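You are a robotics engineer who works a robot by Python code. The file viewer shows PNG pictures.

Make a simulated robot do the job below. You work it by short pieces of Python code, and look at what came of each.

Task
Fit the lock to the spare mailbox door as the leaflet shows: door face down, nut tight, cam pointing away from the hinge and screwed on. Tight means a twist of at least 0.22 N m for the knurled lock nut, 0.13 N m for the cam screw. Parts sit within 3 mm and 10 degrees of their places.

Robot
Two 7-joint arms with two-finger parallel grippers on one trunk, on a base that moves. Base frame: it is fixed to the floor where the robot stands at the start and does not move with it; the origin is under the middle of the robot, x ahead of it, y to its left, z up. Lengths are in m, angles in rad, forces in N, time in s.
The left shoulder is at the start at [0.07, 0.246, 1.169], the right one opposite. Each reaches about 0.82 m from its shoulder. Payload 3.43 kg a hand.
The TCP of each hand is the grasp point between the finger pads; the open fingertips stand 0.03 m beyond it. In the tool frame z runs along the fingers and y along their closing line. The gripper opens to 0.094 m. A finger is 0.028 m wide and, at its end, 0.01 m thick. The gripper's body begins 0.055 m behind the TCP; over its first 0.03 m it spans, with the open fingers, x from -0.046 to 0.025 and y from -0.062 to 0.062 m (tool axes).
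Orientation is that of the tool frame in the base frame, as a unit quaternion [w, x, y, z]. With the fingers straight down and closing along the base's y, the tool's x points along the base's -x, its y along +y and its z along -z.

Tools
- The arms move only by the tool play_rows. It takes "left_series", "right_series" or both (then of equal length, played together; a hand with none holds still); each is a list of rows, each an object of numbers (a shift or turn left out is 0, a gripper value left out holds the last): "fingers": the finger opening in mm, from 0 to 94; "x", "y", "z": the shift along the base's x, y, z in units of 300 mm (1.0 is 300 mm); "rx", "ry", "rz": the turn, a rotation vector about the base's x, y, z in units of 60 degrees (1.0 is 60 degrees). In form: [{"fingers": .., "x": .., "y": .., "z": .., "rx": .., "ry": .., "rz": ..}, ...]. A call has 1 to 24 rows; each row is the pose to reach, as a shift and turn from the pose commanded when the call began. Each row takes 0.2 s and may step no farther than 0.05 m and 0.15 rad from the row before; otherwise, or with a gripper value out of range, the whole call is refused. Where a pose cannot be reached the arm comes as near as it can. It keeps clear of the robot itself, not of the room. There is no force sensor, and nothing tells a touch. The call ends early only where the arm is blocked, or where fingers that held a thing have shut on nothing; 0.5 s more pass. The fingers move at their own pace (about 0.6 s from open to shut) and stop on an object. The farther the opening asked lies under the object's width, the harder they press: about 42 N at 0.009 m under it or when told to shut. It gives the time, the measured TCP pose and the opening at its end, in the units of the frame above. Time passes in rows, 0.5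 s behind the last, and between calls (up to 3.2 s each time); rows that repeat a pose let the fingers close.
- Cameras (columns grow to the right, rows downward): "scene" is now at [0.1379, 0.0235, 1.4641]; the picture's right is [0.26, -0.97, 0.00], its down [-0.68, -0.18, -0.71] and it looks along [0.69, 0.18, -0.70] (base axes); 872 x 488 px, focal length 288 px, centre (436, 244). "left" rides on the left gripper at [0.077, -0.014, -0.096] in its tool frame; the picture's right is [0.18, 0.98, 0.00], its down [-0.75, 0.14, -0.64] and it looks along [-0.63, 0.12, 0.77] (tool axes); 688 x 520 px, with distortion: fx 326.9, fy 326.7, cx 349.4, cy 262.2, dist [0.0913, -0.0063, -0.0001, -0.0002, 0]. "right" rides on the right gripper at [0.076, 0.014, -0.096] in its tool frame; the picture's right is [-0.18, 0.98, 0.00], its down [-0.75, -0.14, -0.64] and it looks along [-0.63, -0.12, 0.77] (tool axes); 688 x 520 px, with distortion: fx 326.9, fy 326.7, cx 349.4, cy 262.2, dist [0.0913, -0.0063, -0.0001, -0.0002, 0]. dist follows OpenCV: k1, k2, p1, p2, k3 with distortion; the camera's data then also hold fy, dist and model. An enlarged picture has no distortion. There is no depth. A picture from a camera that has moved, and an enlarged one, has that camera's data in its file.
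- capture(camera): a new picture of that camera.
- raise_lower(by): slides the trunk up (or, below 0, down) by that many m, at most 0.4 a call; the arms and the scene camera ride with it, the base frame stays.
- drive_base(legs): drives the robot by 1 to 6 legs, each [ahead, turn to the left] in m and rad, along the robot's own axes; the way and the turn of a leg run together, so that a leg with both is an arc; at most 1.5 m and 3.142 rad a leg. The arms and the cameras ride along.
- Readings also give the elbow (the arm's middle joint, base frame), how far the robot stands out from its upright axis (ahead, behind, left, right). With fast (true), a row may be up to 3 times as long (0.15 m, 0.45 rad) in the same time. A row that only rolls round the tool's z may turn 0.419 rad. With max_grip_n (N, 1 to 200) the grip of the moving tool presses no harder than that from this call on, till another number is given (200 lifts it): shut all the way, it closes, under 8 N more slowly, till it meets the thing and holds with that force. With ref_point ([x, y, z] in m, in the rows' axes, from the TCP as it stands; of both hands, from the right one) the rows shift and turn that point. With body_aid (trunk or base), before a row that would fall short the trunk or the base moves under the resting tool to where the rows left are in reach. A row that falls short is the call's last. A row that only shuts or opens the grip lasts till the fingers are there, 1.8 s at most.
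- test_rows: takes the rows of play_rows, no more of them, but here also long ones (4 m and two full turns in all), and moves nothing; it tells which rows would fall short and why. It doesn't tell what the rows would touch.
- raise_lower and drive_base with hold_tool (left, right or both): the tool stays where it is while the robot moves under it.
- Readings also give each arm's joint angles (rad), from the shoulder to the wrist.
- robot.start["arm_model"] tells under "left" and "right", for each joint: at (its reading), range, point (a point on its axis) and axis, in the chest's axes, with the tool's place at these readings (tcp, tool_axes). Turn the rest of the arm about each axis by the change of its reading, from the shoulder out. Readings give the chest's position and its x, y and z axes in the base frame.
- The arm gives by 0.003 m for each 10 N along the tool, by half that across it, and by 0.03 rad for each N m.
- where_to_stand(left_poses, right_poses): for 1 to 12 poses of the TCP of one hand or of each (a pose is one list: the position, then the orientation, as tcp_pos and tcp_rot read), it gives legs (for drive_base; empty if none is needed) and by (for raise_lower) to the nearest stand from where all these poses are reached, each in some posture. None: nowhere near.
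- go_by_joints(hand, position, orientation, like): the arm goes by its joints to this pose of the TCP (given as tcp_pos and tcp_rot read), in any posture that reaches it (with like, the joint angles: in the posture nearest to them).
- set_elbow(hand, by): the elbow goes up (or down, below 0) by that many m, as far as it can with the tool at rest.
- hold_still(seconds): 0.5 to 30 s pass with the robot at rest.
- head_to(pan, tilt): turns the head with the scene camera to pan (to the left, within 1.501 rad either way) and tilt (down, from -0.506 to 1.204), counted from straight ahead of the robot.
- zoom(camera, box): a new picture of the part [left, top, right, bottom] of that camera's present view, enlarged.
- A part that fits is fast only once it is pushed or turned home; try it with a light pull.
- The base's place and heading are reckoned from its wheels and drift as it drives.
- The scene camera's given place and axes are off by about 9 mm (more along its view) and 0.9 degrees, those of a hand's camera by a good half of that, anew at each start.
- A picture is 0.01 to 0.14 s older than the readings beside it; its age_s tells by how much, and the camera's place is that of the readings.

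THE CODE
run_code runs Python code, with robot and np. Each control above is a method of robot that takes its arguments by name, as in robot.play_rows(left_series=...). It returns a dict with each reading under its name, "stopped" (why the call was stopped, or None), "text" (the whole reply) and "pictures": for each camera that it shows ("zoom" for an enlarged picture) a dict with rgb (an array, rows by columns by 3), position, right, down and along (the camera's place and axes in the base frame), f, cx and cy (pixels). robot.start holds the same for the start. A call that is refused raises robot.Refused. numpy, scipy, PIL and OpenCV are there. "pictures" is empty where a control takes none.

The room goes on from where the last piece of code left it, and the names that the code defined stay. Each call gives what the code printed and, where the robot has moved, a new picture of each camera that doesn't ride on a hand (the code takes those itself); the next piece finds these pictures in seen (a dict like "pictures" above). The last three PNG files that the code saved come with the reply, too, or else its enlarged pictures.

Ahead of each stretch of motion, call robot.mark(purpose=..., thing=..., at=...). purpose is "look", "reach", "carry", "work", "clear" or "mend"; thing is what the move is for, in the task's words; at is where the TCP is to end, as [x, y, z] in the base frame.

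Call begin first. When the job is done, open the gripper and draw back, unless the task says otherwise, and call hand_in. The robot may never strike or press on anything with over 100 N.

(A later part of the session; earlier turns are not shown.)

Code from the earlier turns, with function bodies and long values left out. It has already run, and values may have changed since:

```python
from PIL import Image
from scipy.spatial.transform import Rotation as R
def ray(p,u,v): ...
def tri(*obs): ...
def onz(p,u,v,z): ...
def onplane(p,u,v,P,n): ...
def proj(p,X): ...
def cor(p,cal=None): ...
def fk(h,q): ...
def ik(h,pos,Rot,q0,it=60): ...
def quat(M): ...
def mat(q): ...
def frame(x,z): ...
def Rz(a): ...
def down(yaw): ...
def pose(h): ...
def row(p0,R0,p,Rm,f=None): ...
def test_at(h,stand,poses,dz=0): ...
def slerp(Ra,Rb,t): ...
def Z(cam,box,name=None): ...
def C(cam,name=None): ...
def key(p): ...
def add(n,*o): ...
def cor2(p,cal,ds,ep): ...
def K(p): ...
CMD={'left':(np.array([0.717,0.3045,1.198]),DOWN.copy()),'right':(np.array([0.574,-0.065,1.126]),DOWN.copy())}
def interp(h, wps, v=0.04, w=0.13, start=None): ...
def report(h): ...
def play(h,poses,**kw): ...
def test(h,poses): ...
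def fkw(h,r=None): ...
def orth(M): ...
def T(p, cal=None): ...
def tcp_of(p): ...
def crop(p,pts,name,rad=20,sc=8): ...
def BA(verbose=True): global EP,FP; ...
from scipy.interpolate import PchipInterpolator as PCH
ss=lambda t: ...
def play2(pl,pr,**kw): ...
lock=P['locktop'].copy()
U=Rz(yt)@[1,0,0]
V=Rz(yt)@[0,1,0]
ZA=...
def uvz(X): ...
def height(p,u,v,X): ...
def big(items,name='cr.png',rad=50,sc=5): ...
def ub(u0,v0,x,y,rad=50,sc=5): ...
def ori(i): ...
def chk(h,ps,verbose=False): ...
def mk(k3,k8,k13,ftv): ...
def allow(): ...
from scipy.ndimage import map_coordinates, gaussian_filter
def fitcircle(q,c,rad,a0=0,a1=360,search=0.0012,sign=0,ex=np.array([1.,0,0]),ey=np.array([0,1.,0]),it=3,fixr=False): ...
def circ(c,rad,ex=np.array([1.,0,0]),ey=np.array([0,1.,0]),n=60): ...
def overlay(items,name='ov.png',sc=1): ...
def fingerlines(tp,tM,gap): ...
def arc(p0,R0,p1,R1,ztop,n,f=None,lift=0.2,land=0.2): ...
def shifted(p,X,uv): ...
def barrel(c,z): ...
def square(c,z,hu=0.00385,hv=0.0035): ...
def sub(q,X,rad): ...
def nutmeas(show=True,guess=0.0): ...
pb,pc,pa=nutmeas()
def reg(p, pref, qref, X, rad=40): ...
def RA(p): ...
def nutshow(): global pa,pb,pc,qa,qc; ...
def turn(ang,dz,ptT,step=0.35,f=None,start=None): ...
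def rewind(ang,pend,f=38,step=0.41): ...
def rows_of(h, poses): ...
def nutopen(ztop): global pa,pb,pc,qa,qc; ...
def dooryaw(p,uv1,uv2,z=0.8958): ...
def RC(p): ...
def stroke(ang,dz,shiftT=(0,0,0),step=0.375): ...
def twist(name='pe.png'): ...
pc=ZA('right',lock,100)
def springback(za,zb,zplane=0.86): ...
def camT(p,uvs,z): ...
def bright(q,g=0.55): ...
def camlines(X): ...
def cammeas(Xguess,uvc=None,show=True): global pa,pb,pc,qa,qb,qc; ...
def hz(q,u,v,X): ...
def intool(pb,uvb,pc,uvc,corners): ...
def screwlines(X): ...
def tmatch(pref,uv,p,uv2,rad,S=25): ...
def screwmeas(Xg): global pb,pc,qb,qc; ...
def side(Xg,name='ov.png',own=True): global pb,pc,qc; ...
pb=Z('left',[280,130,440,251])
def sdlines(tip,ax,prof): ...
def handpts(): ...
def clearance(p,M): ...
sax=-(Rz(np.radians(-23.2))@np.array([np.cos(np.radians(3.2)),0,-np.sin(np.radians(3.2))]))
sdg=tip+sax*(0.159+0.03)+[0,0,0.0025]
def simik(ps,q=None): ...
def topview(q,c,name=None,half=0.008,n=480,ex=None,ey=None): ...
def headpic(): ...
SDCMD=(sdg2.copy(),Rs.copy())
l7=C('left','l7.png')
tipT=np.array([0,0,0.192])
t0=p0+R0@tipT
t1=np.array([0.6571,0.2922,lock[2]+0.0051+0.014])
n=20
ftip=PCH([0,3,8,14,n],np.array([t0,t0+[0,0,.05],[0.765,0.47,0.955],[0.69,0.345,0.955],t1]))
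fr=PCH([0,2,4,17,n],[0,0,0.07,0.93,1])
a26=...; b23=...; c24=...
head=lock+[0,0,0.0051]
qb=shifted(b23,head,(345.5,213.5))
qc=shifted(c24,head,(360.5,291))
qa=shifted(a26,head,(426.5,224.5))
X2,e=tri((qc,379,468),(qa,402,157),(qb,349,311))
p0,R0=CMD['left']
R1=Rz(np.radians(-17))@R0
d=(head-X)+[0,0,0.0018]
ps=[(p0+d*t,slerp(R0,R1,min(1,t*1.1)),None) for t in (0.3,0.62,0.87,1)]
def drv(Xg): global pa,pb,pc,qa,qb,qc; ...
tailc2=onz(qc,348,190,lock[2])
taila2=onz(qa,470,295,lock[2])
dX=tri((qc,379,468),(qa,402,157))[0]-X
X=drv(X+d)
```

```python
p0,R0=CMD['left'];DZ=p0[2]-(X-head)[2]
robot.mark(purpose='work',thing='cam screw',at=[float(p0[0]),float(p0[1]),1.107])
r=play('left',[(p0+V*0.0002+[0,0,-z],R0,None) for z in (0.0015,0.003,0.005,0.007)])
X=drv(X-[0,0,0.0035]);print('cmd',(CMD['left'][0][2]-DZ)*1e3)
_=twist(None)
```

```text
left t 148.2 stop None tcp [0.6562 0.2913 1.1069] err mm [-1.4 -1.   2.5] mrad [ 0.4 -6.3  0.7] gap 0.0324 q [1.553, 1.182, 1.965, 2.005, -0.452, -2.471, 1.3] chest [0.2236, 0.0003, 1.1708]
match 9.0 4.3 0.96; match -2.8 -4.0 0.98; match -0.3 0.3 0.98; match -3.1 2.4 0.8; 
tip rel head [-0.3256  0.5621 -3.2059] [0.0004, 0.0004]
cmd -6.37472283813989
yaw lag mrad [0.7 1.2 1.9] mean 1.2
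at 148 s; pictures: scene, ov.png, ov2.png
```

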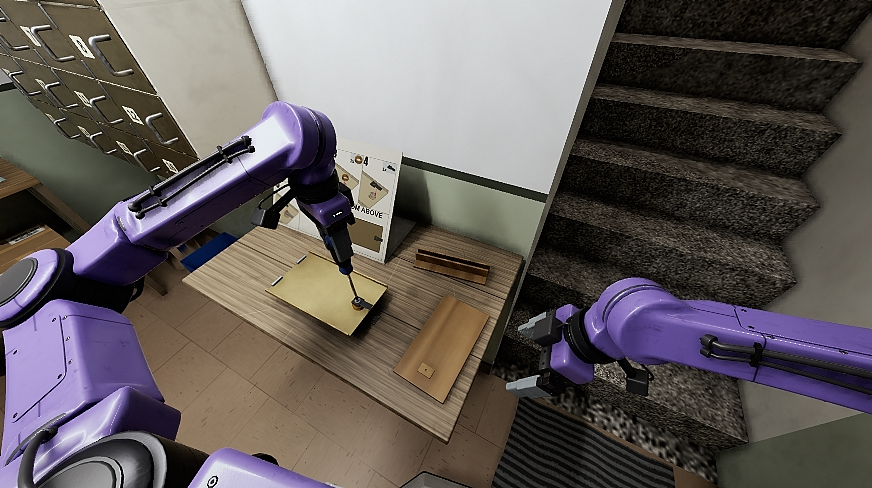

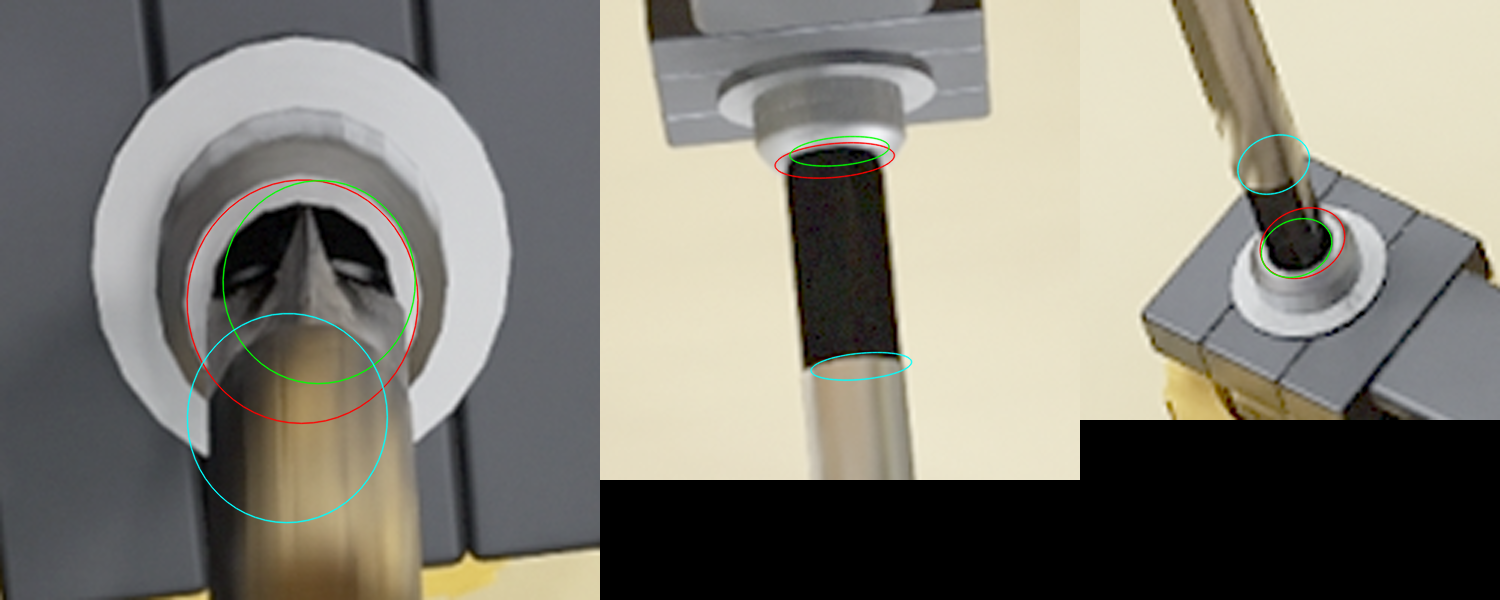

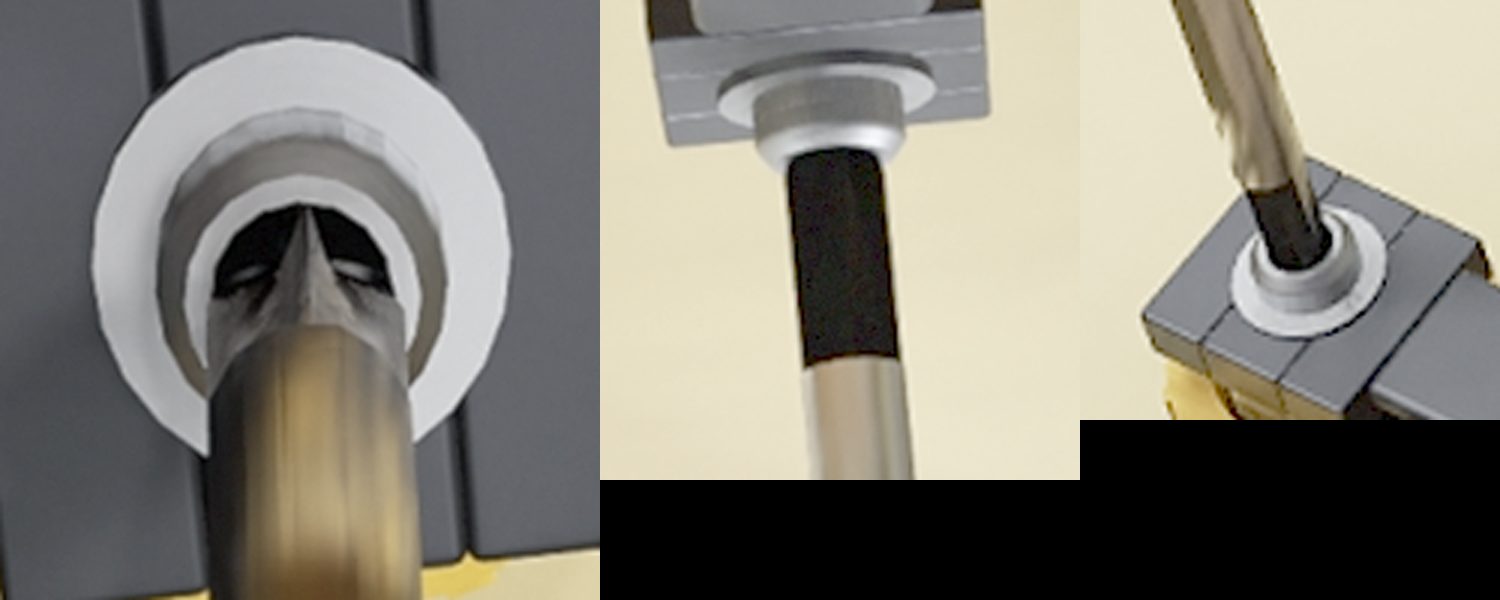

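```python
def lag():
    p=C('left');Mc=CMD['left'][1]
    a=[R.from_matrix(M@Mc.T).as_rotvec()[2]*1e3 for M in (pose('left')[1],tcp_of(p)[1],fkw('left')[1])]
    print('  yaw lag',np.round(a,1),'mean',round(float(np.mean(a)),1));return float(np.mean(a))
TV=[]
def tv():
    lf=C('left');p=ZA('left',lock+[0,0,.008],60,None,lf);q=K(p)
    wc=fitcircle(q,head-[0,0,0.0042],0.0066,search=0.003,sign=-1,it=5,fixr=True)[0]
    TV.append(topview(bright(q,.8),wc,half=0.012,n=400,ex=-V,ey=U))
    ims=TV[-8:]+[TV[0]*0]*((-len(TV[-8:]))%4);Image.fromarray(np.vstack([np.hstack(ims[i:i+4]) for i in range(0,len(ims),4)])).save('tv.png')
tv()
r=play('left',turn(-0.08,-0.002,np.zeros(3),0.04));L=[lag()];tv()
for k in range(3):
    if L[-1]>5.5: break
    r=play('left',turn(-0.04,0,np.zeros(3),0.04));L.append(lag());tv()
X=drv(X)
```

```text
left t 149.1 stop None tcp [0.6564 0.291  1.1069] err mm [-1.2 -1.3  4.5] mrad [ 3.3 -3.1  4. ] gap 0.0324 q [1.546, 1.178, 1.974, 2.004, -0.45, -2.478, 1.227] chest [0.2234, 0.0, 1.1708]
  yaw lag [4.  3.3 1.7] mean 3.0
left t 149.9 stop None tcp [0.657  0.291  1.1074] err mm [-0.6 -1.3  5. ] mrad [ 2.  -6.9  8.6] gap 0.0324 q [1.541, 1.18, 1.981, 2.009, -0.454, -2.477, 1.194] chest [0.2236, 0.001, 1.1698]
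  yaw lag [8.6 5.4 8. ] mean 7.3
match 8.9 7.0 0.96; match -2.9 -3.9 0.98; match -2.0 0.4 0.98; match -0.4 1.7 0.72; 
tip rel head [-0.2996  0.5834 -3.3559] [0.0004, 0.0004]
at 150 s; pictures: scene, tv.png, ov.png, ov2.png
```

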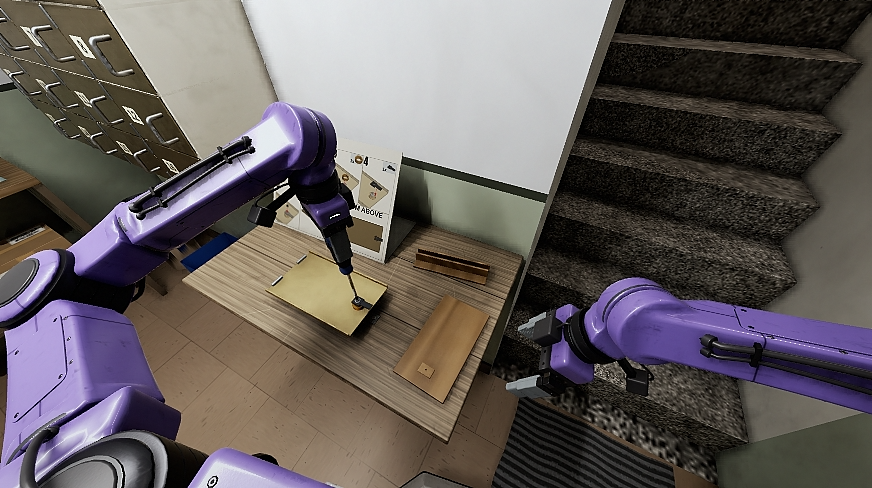

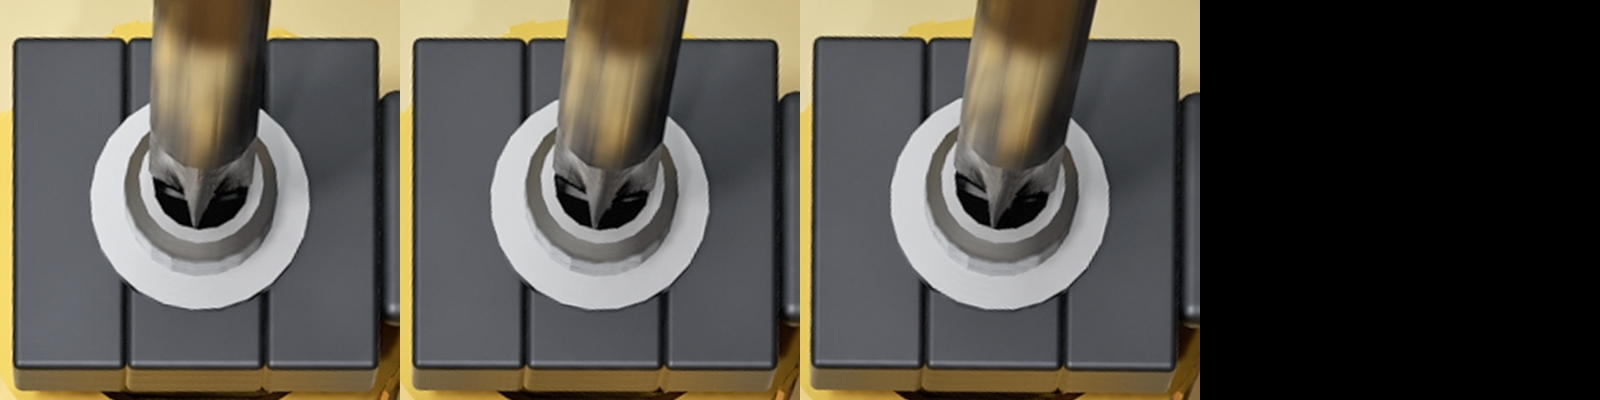

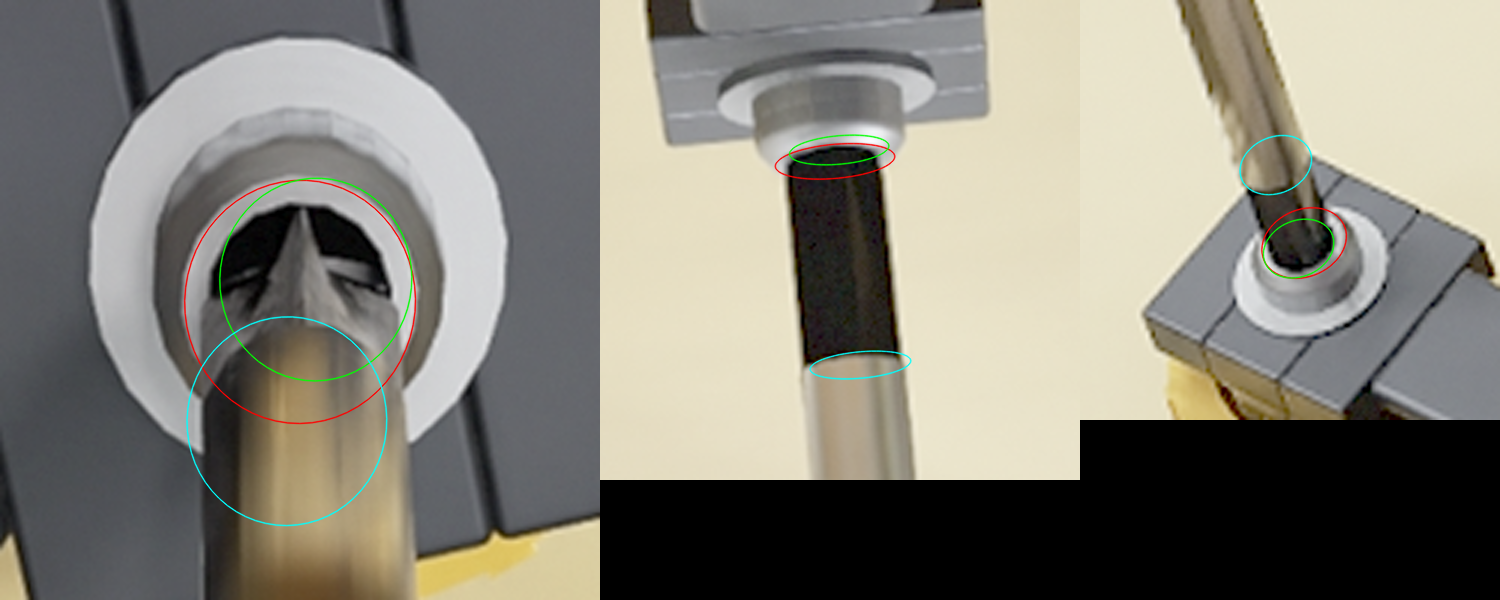

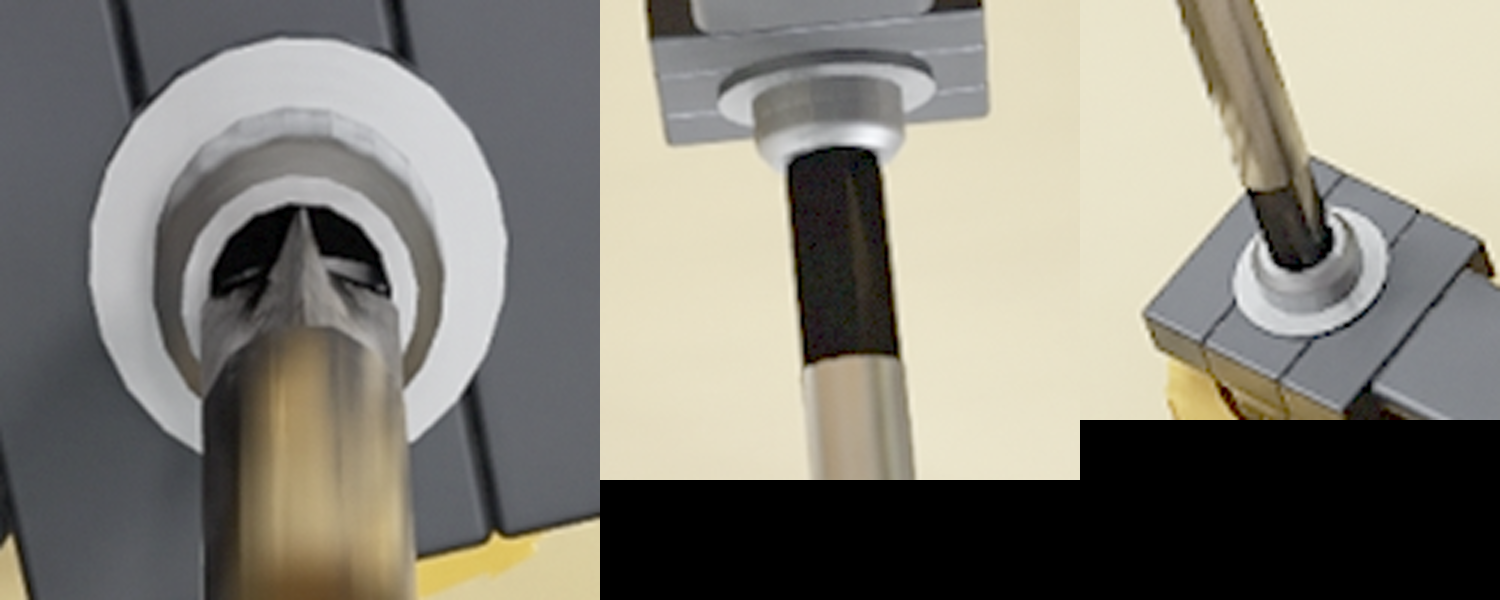

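```python
r=play('left',turn(-0.03,0,np.zeros(3),0.04));L.append(lag());tv()
X=drv(X)
```

```text
left t 150.5 stop None tcp [0.6568 0.2904 1.1063] err mm [-0.8 -1.9  3.9] mrad [ 0.6 -4.4 10.7] gap 0.0324 q [1.539, 1.176, 1.981, 2.005, -0.45, -2.482, 1.168] chest [0.2235, 0.0009, 1.1698]
  yaw lag [10.7  8.2  7.8] mean 8.9
match 9.3 6.7 0.95; match -2.8 -3.8 0.97; match -2.1 1.3 0.98; match -0.4 1.2 0.7; 
tip rel head [-0.2356  0.6005 -3.3456] [0.0004, 0.0004]
at 150 s; pictures: scene, tv.png, ov.png, ov2.png
```

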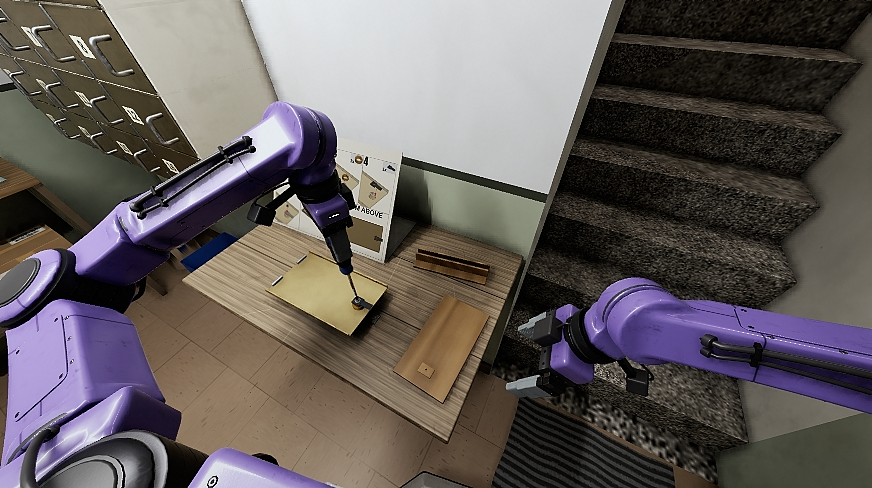

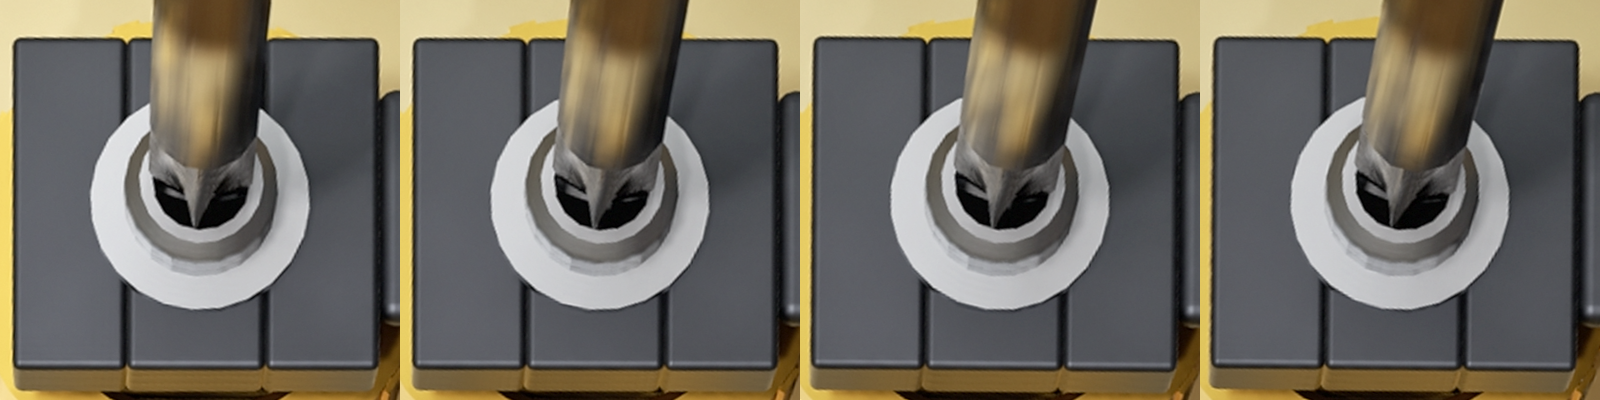

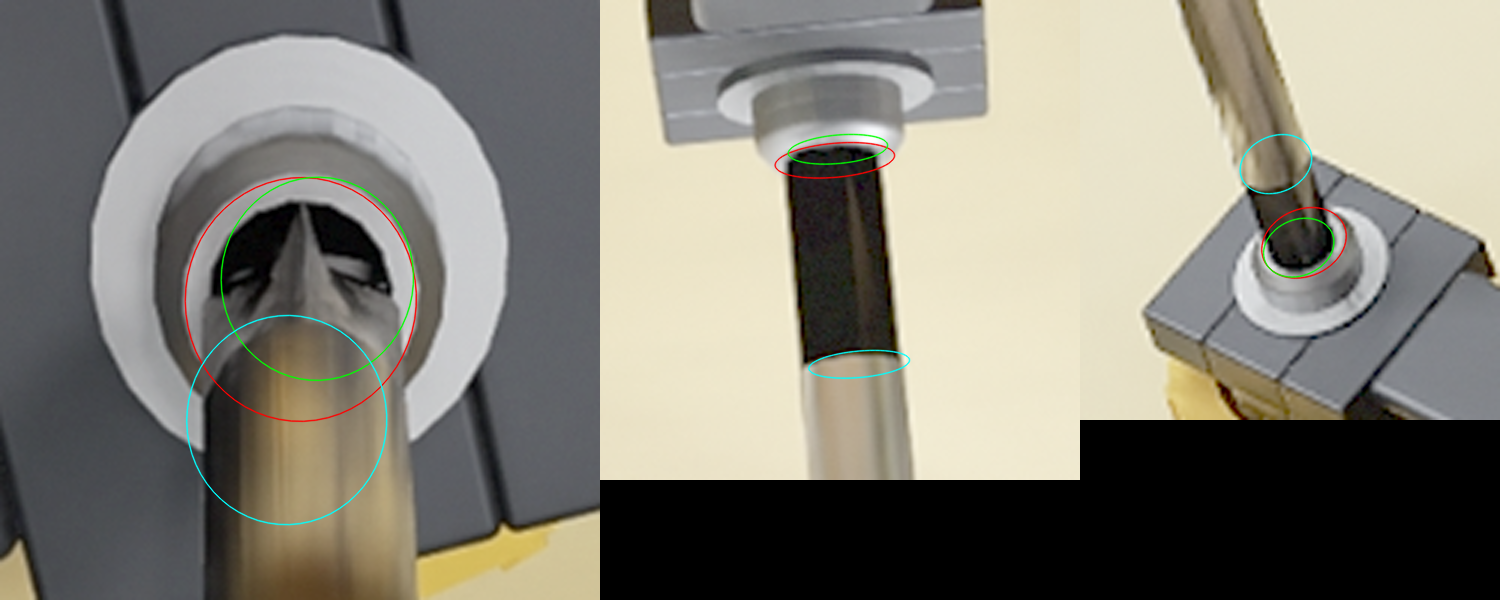

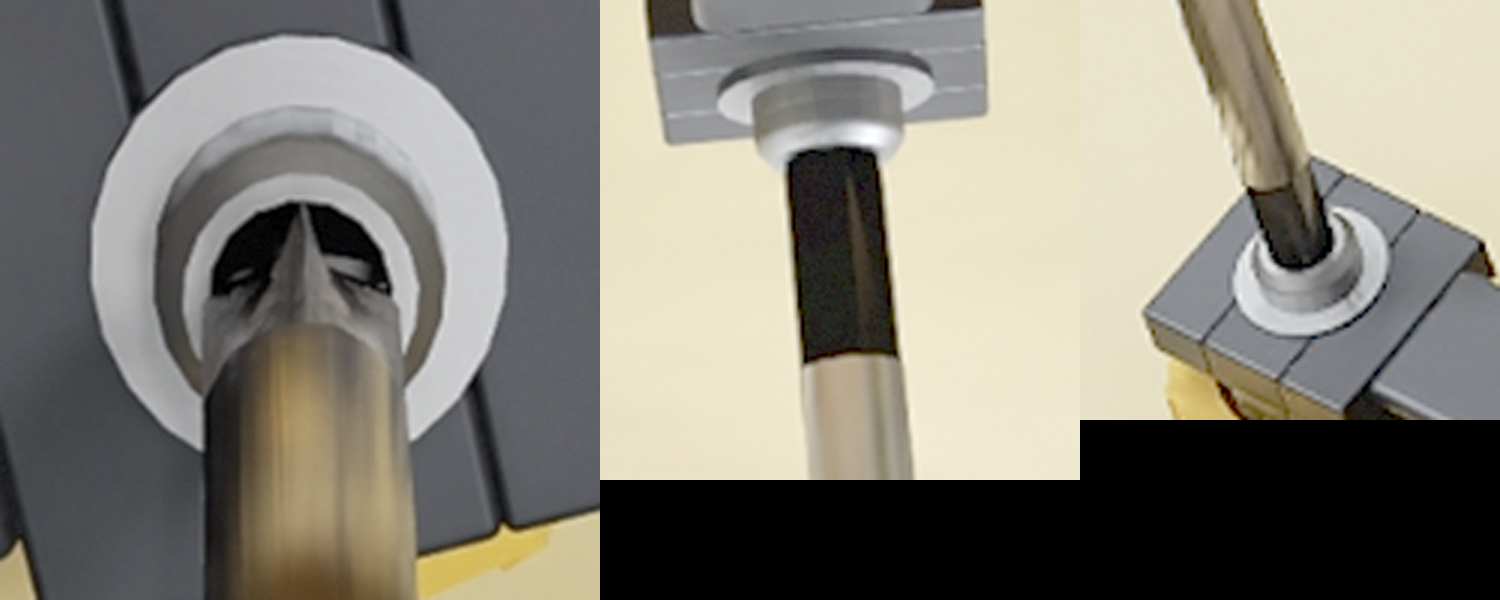

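```python
r=play('left',turn(-0.035,0,np.zeros(3),0.04));L.append(lag());tv()
X=drv(X)
def washang(im):
    g=gaussian_filter(im.astype(float).mean(2),0.8);a=np.radians(np.arange(125,400,0.5));rr=np.linspace(100,118,181);out=[]
    for t in a:
        v=map_coordinates(g,[199.5-rr*np.sin(t),199.5+rr*np.cos(t)],order=1);w=np.clip(-np.gradient(v),0,None)**3;out.append((w*rr).sum()/w.sum())
    out=np.array(out);out-=gaussian_filter(out,15)
    res={n:(out*np.exp(1j*n*a)).mean() for n in (16,18,20,24,28,32)};n=max(res,key=lambda k:abs(res[k]));return n,round(np.degrees(np.angle(res[n]))/n,2)
print([washang(t) for t in TV],L)
```

```text
left t 151.0 stop None tcp [0.657  0.2903 1.1063] err mm [-0.6 -2.   3.9] mrad [ 2.4 -5.1 14.1] gap 0.0324 q [1.538, 1.175, 1.984, 2.004, -0.449, -2.485, 1.14] chest [0.2236, 0.0009, 1.1698]
  yaw lag [14.1 12.9 13. ] mean 13.3
match 8.9 6.8 0.96; match -2.6 -3.7 0.97; match -1.8 1.2 0.98; match -0.3 1.3 0.72; 
tip rel head [-0.203   0.564  -3.3293] [0.0004, 0.0004]
[(24, np.float64(-4.18)), (24, np.float64(-5.56)), (24, np.float64(7.37)), (24, np.float64(5.74)), (24, np.float64(4.12))] [2.9869212620396053, 7.331872543405275, 8.933970845962365, 13.317966388169802]
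at 151 s; pictures: scene, tv.png, ov.png, ov2.png
```

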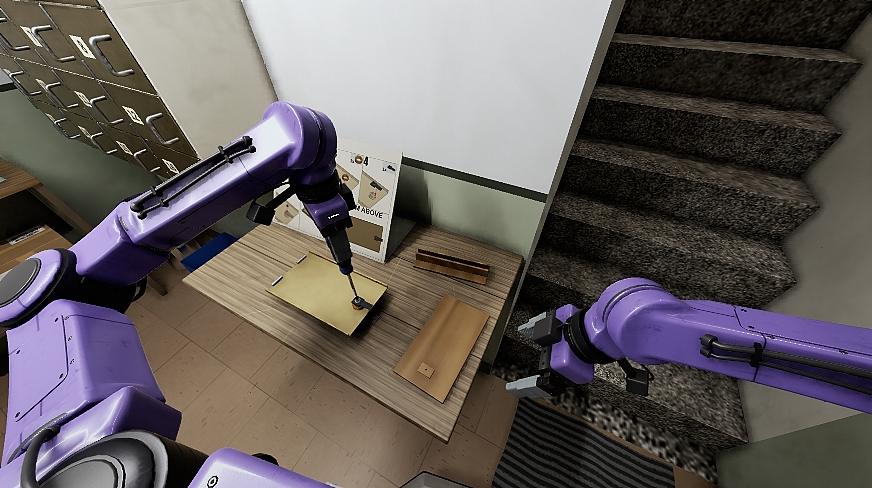

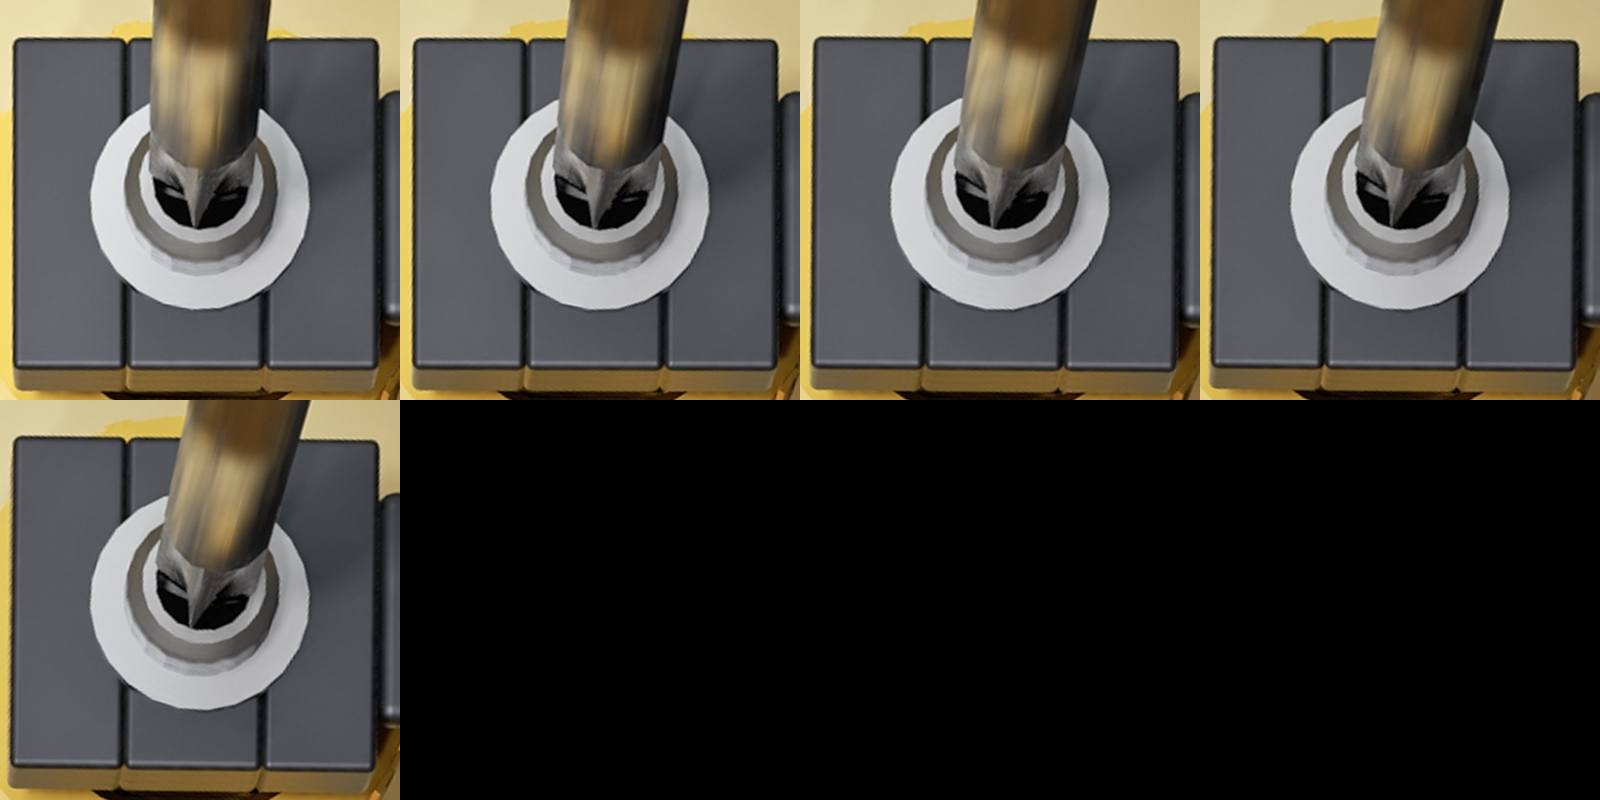

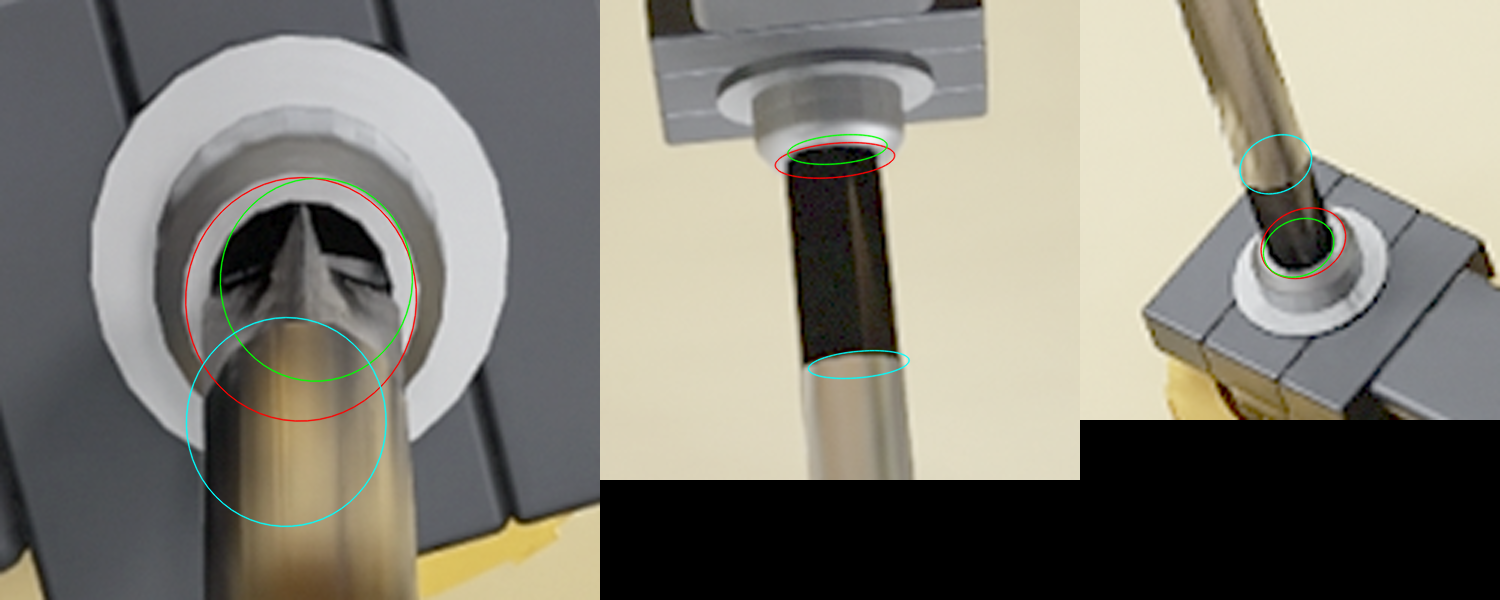

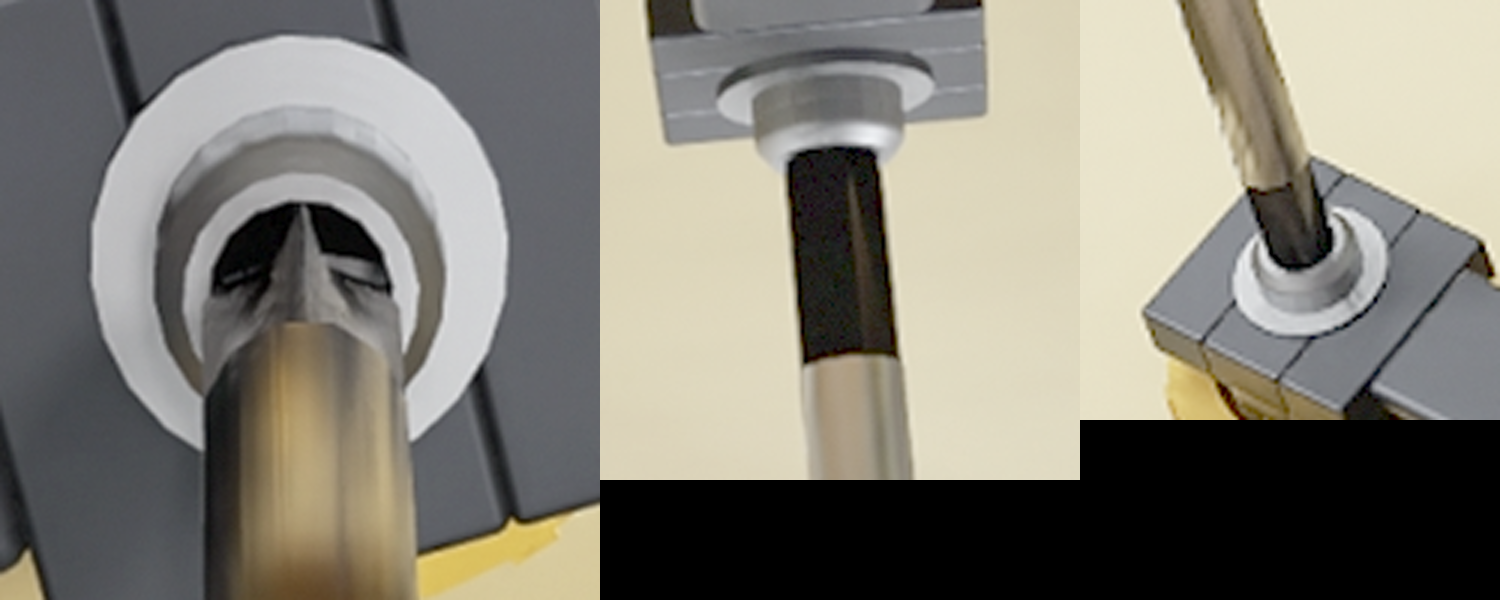

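```python
p0,R0=CMD['left'];R1=Rz(0.05)@R0
robot.mark(purpose='clear',thing='cam screw',at=(p0+[0,0,0.026]).tolist())
r=play('left',[(p0+[0,0,0.001],R1,None),(p0+[0,0,0.005],R1,None),(p0+[0,0,0.010],R1,None),(p0+[0,0,0.018],R1,None),(p0+[0,0,0.026],R1,None)]);lag();tv()
print([washang(t) for t in TV])
c25=ZA('right',lock,80,'c25.png');b24=ZA('left',lock,160,'b24.png')
```

```text
left t 152.4 stop None tcp [0.6575 0.2922 1.128 ] err mm [-0.1 -0.1 -0.4] mrad [ 3.2 -3.2 -4.3] gap 0.0324 q [1.642, 1.164, 1.929, 1.974, -0.361, -2.536, 1.213] chest [0.2255, 0.001, 1.1695]
  yaw lag [-4.3 -6.3 -3.7] mean -4.8
[(24, np.float64(-4.18)), (24, np.float64(-5.56)), (24, np.float64(7.37)), (24, np.float64(5.74)), (24, np.float64(4.12)), (24, np.float64(4.02))]
at 152 s; pictures: scene, tv.png, c25.png, b24.png
```

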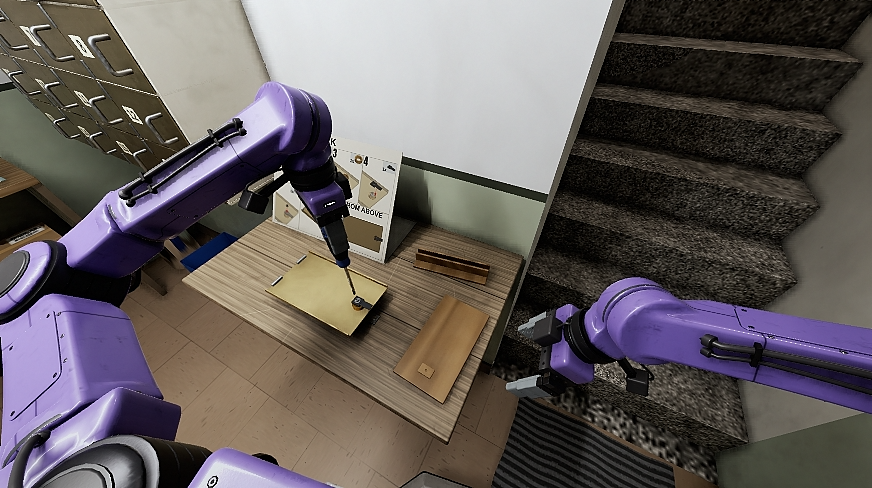

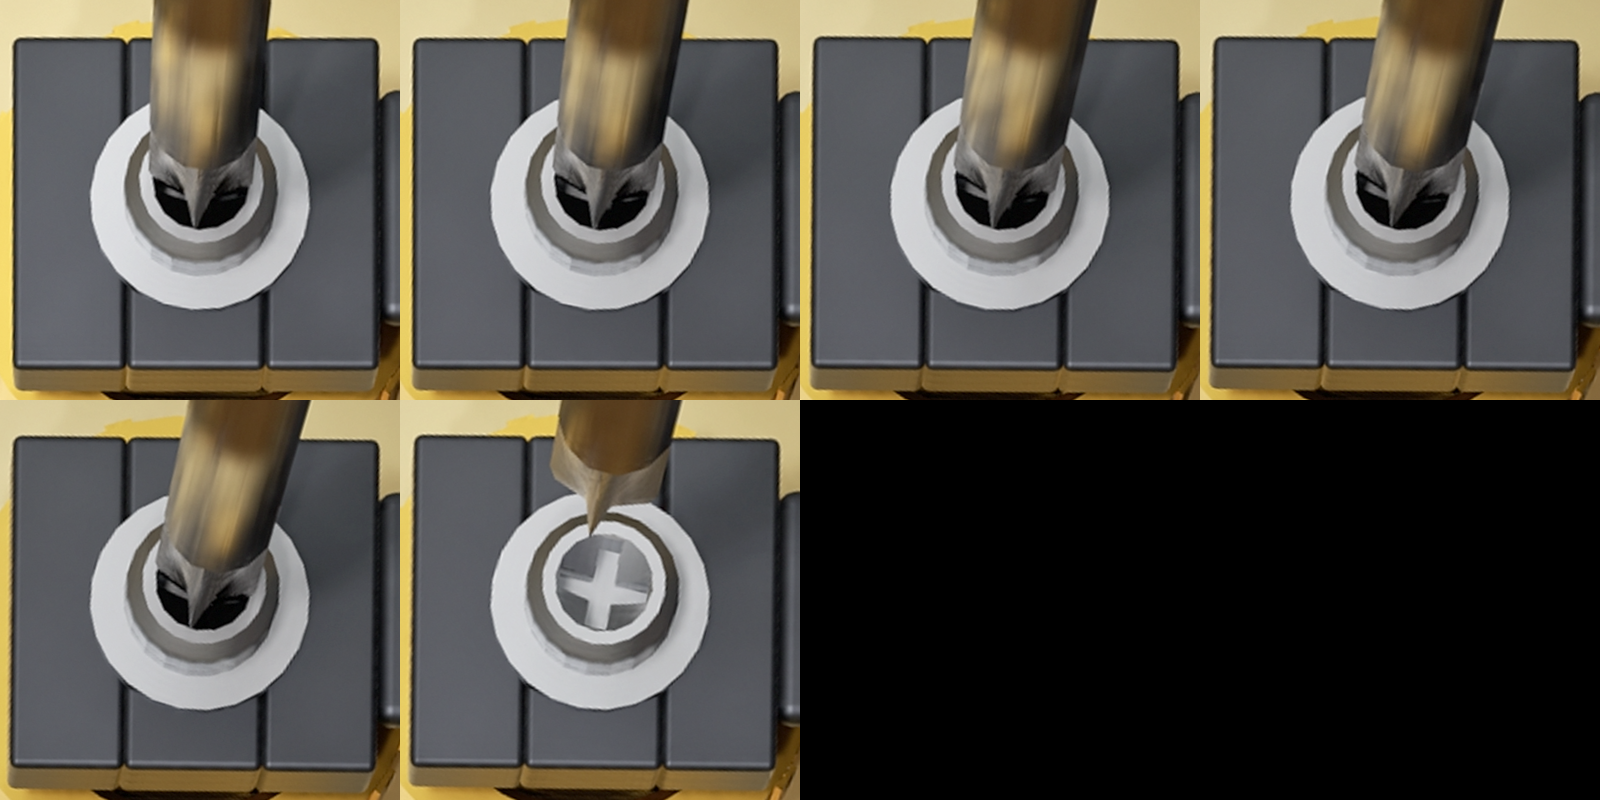

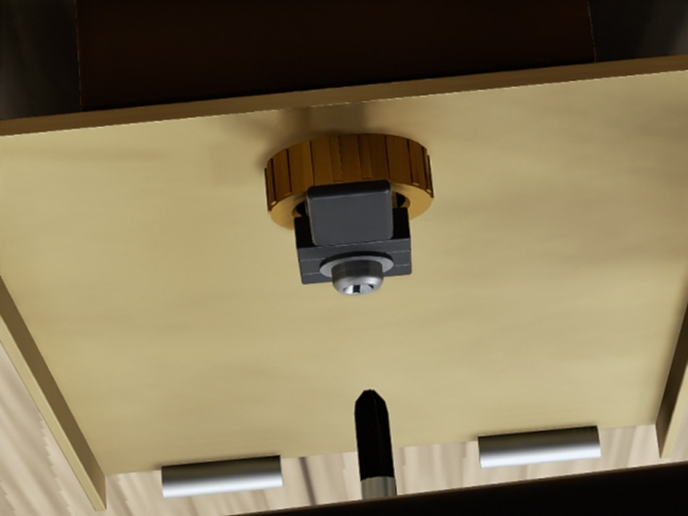

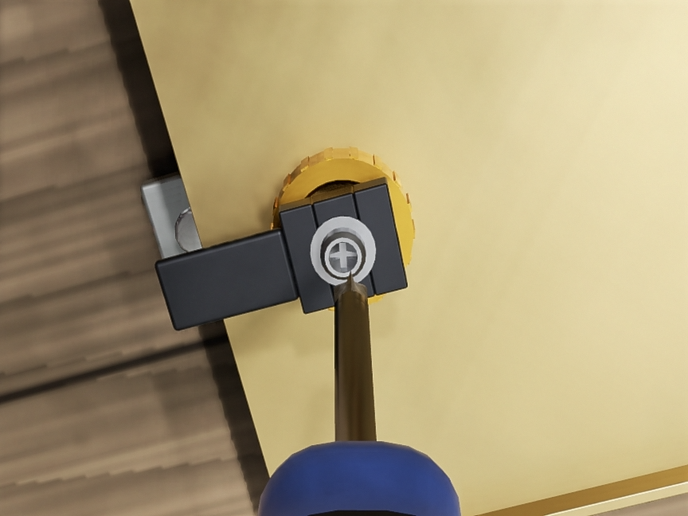

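```python
p0,R0=CMD['left'];t0=p0+R0@tipT;pE=SDCMD[0]+[0,0,0.0008];RE=SDCMD[1];tE=pE+RE@tipT
n=21
ftip=PCH([0,5,11,16,19,n],np.array([t0,[0.69,0.345,0.955],[0.765,0.47,0.955],tE+[0,0,.055],tE+[0,0,.012],tE]));fr=PCH([0,2,15,17,n],[0,0.06,0.94,1,1])
ps=[]
for i in range(1,n+1):
    M=slerp(R0,RE,float(fr(i)));ps.append((ftip(i)-M@tipT,M,None))
print([min(clearance(p,M).values()) for p,M,_ in ps])
if chk('left',ps):
    robot.mark(purpose='carry',thing='screwdriver',at=pE.tolist())
    r=play('left',ps)
    l9=C('left','l9.png');print(tcp_of(l9)[0]-tcp_of(l7)[0])
    a27=ZA('scene',sdg-sax*0.03,146,'a27.png')
```

```text
[0.2429, 0.2465, 0.2481, 0.2467, 0.2415, 0.2328, 0.2217, 0.2084, 0.1932, 0.1649, 0.1317, 0.0984, 0.0651, 0.0476, 0.0427, 0.0341, 0.0333, 0.0207, 0.008, 0.0044, 0.0022]
max step 0.035 max turn 0.126 wrist dist 0.349 0.543
every row is in reach
left t 157.0 stop None tcp [0.6157 0.6112 0.8783] err mm [-0.6 -1.4  0.5] mrad [ 3.8  5.5 -0.8] gap 0.0322 q [2.56, 2.313, 0.585, 1.243, -0.099, -1.288, -1.515] chest [0.2252, 0.0009, 1.1692]
[-0.0004 -0.0004  0.0013]
at 157 s; pictures: scene, l9.png, a27.png
```

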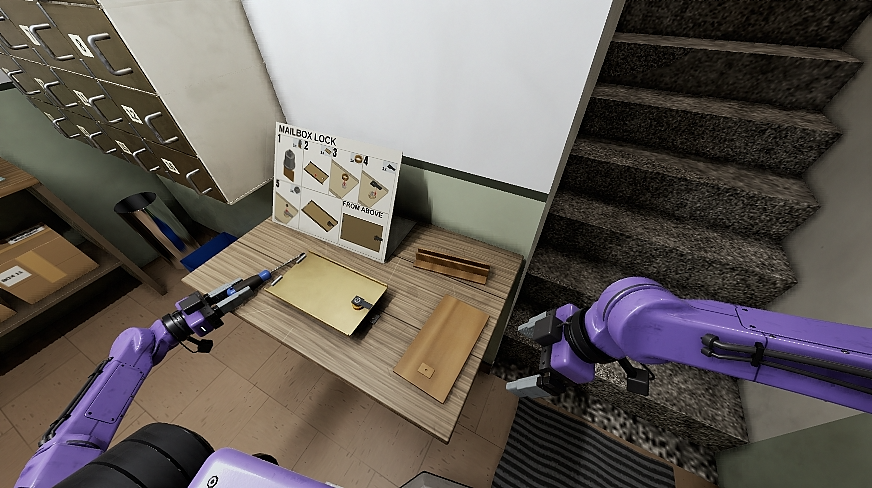

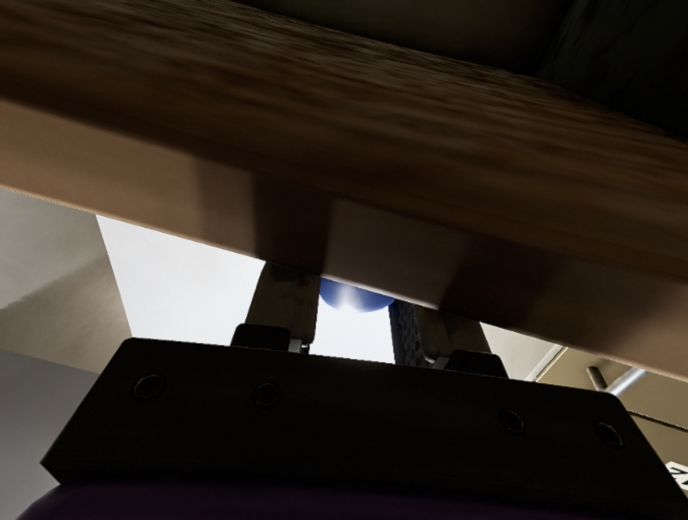

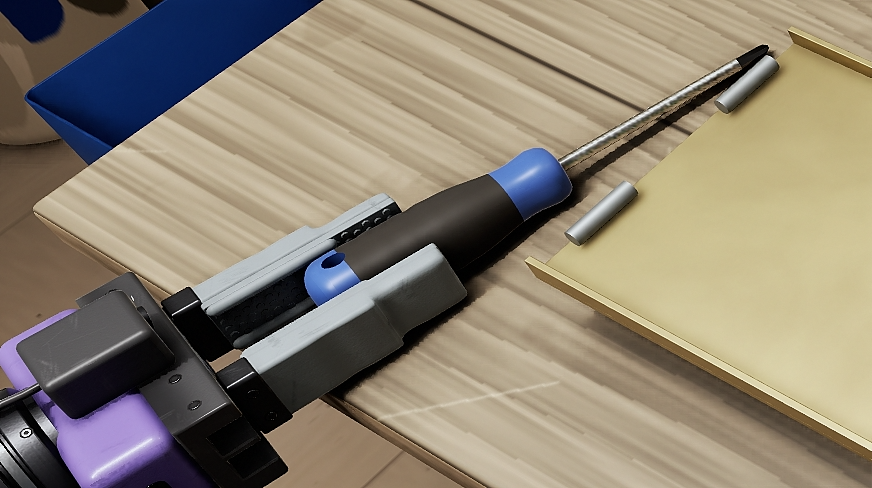

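```python
p0,R0=CMD['left'];p1=p0-[0,0,0.001];zb=R0[:,2]
end=p1-zb*0.07+[0,0,0.10]
ps=[(p1,R0,None),(p1,R0,38),(p1,R0,52),(p1-zb*0.008+[0,0,0.010],R0,52),(p1-zb*0.022+[0,0,0.032],R0,56),(p1-zb*0.042+[0,0,0.06],R0,75),(p1-zb*0.06+[0,0,0.086],R0,90),(end,R0,90)]
if chk('left',ps):
    robot.mark(purpose='clear',thing='screwdriver',at=end.tolist())
    r=play('left',ps)
    a28=ZA('scene',lock+V*0.12-U*0.02,200,'a28.png');a29=ZA('scene',lock,100,'a29.png');c26=ZA('right',lock,120,'c26.png')
```

```text
max step 0.035 max turn 0.0 wrist dist 0.509 0.544
every row is in reach
left t 159.5 stop None tcp [0.5521 0.6413 0.9811] err mm [-0.3  0.5  0.3] mrad [-3.9  2.8  3.8] gap 0.0903 q [2.225, 2.344, 0.995, 1.443, -0.052, -1.37, -1.286] chest [0.225, 0.0006, 1.1697]
at 159 s; pictures: scene, a28.png, a29.png, c26.png
```

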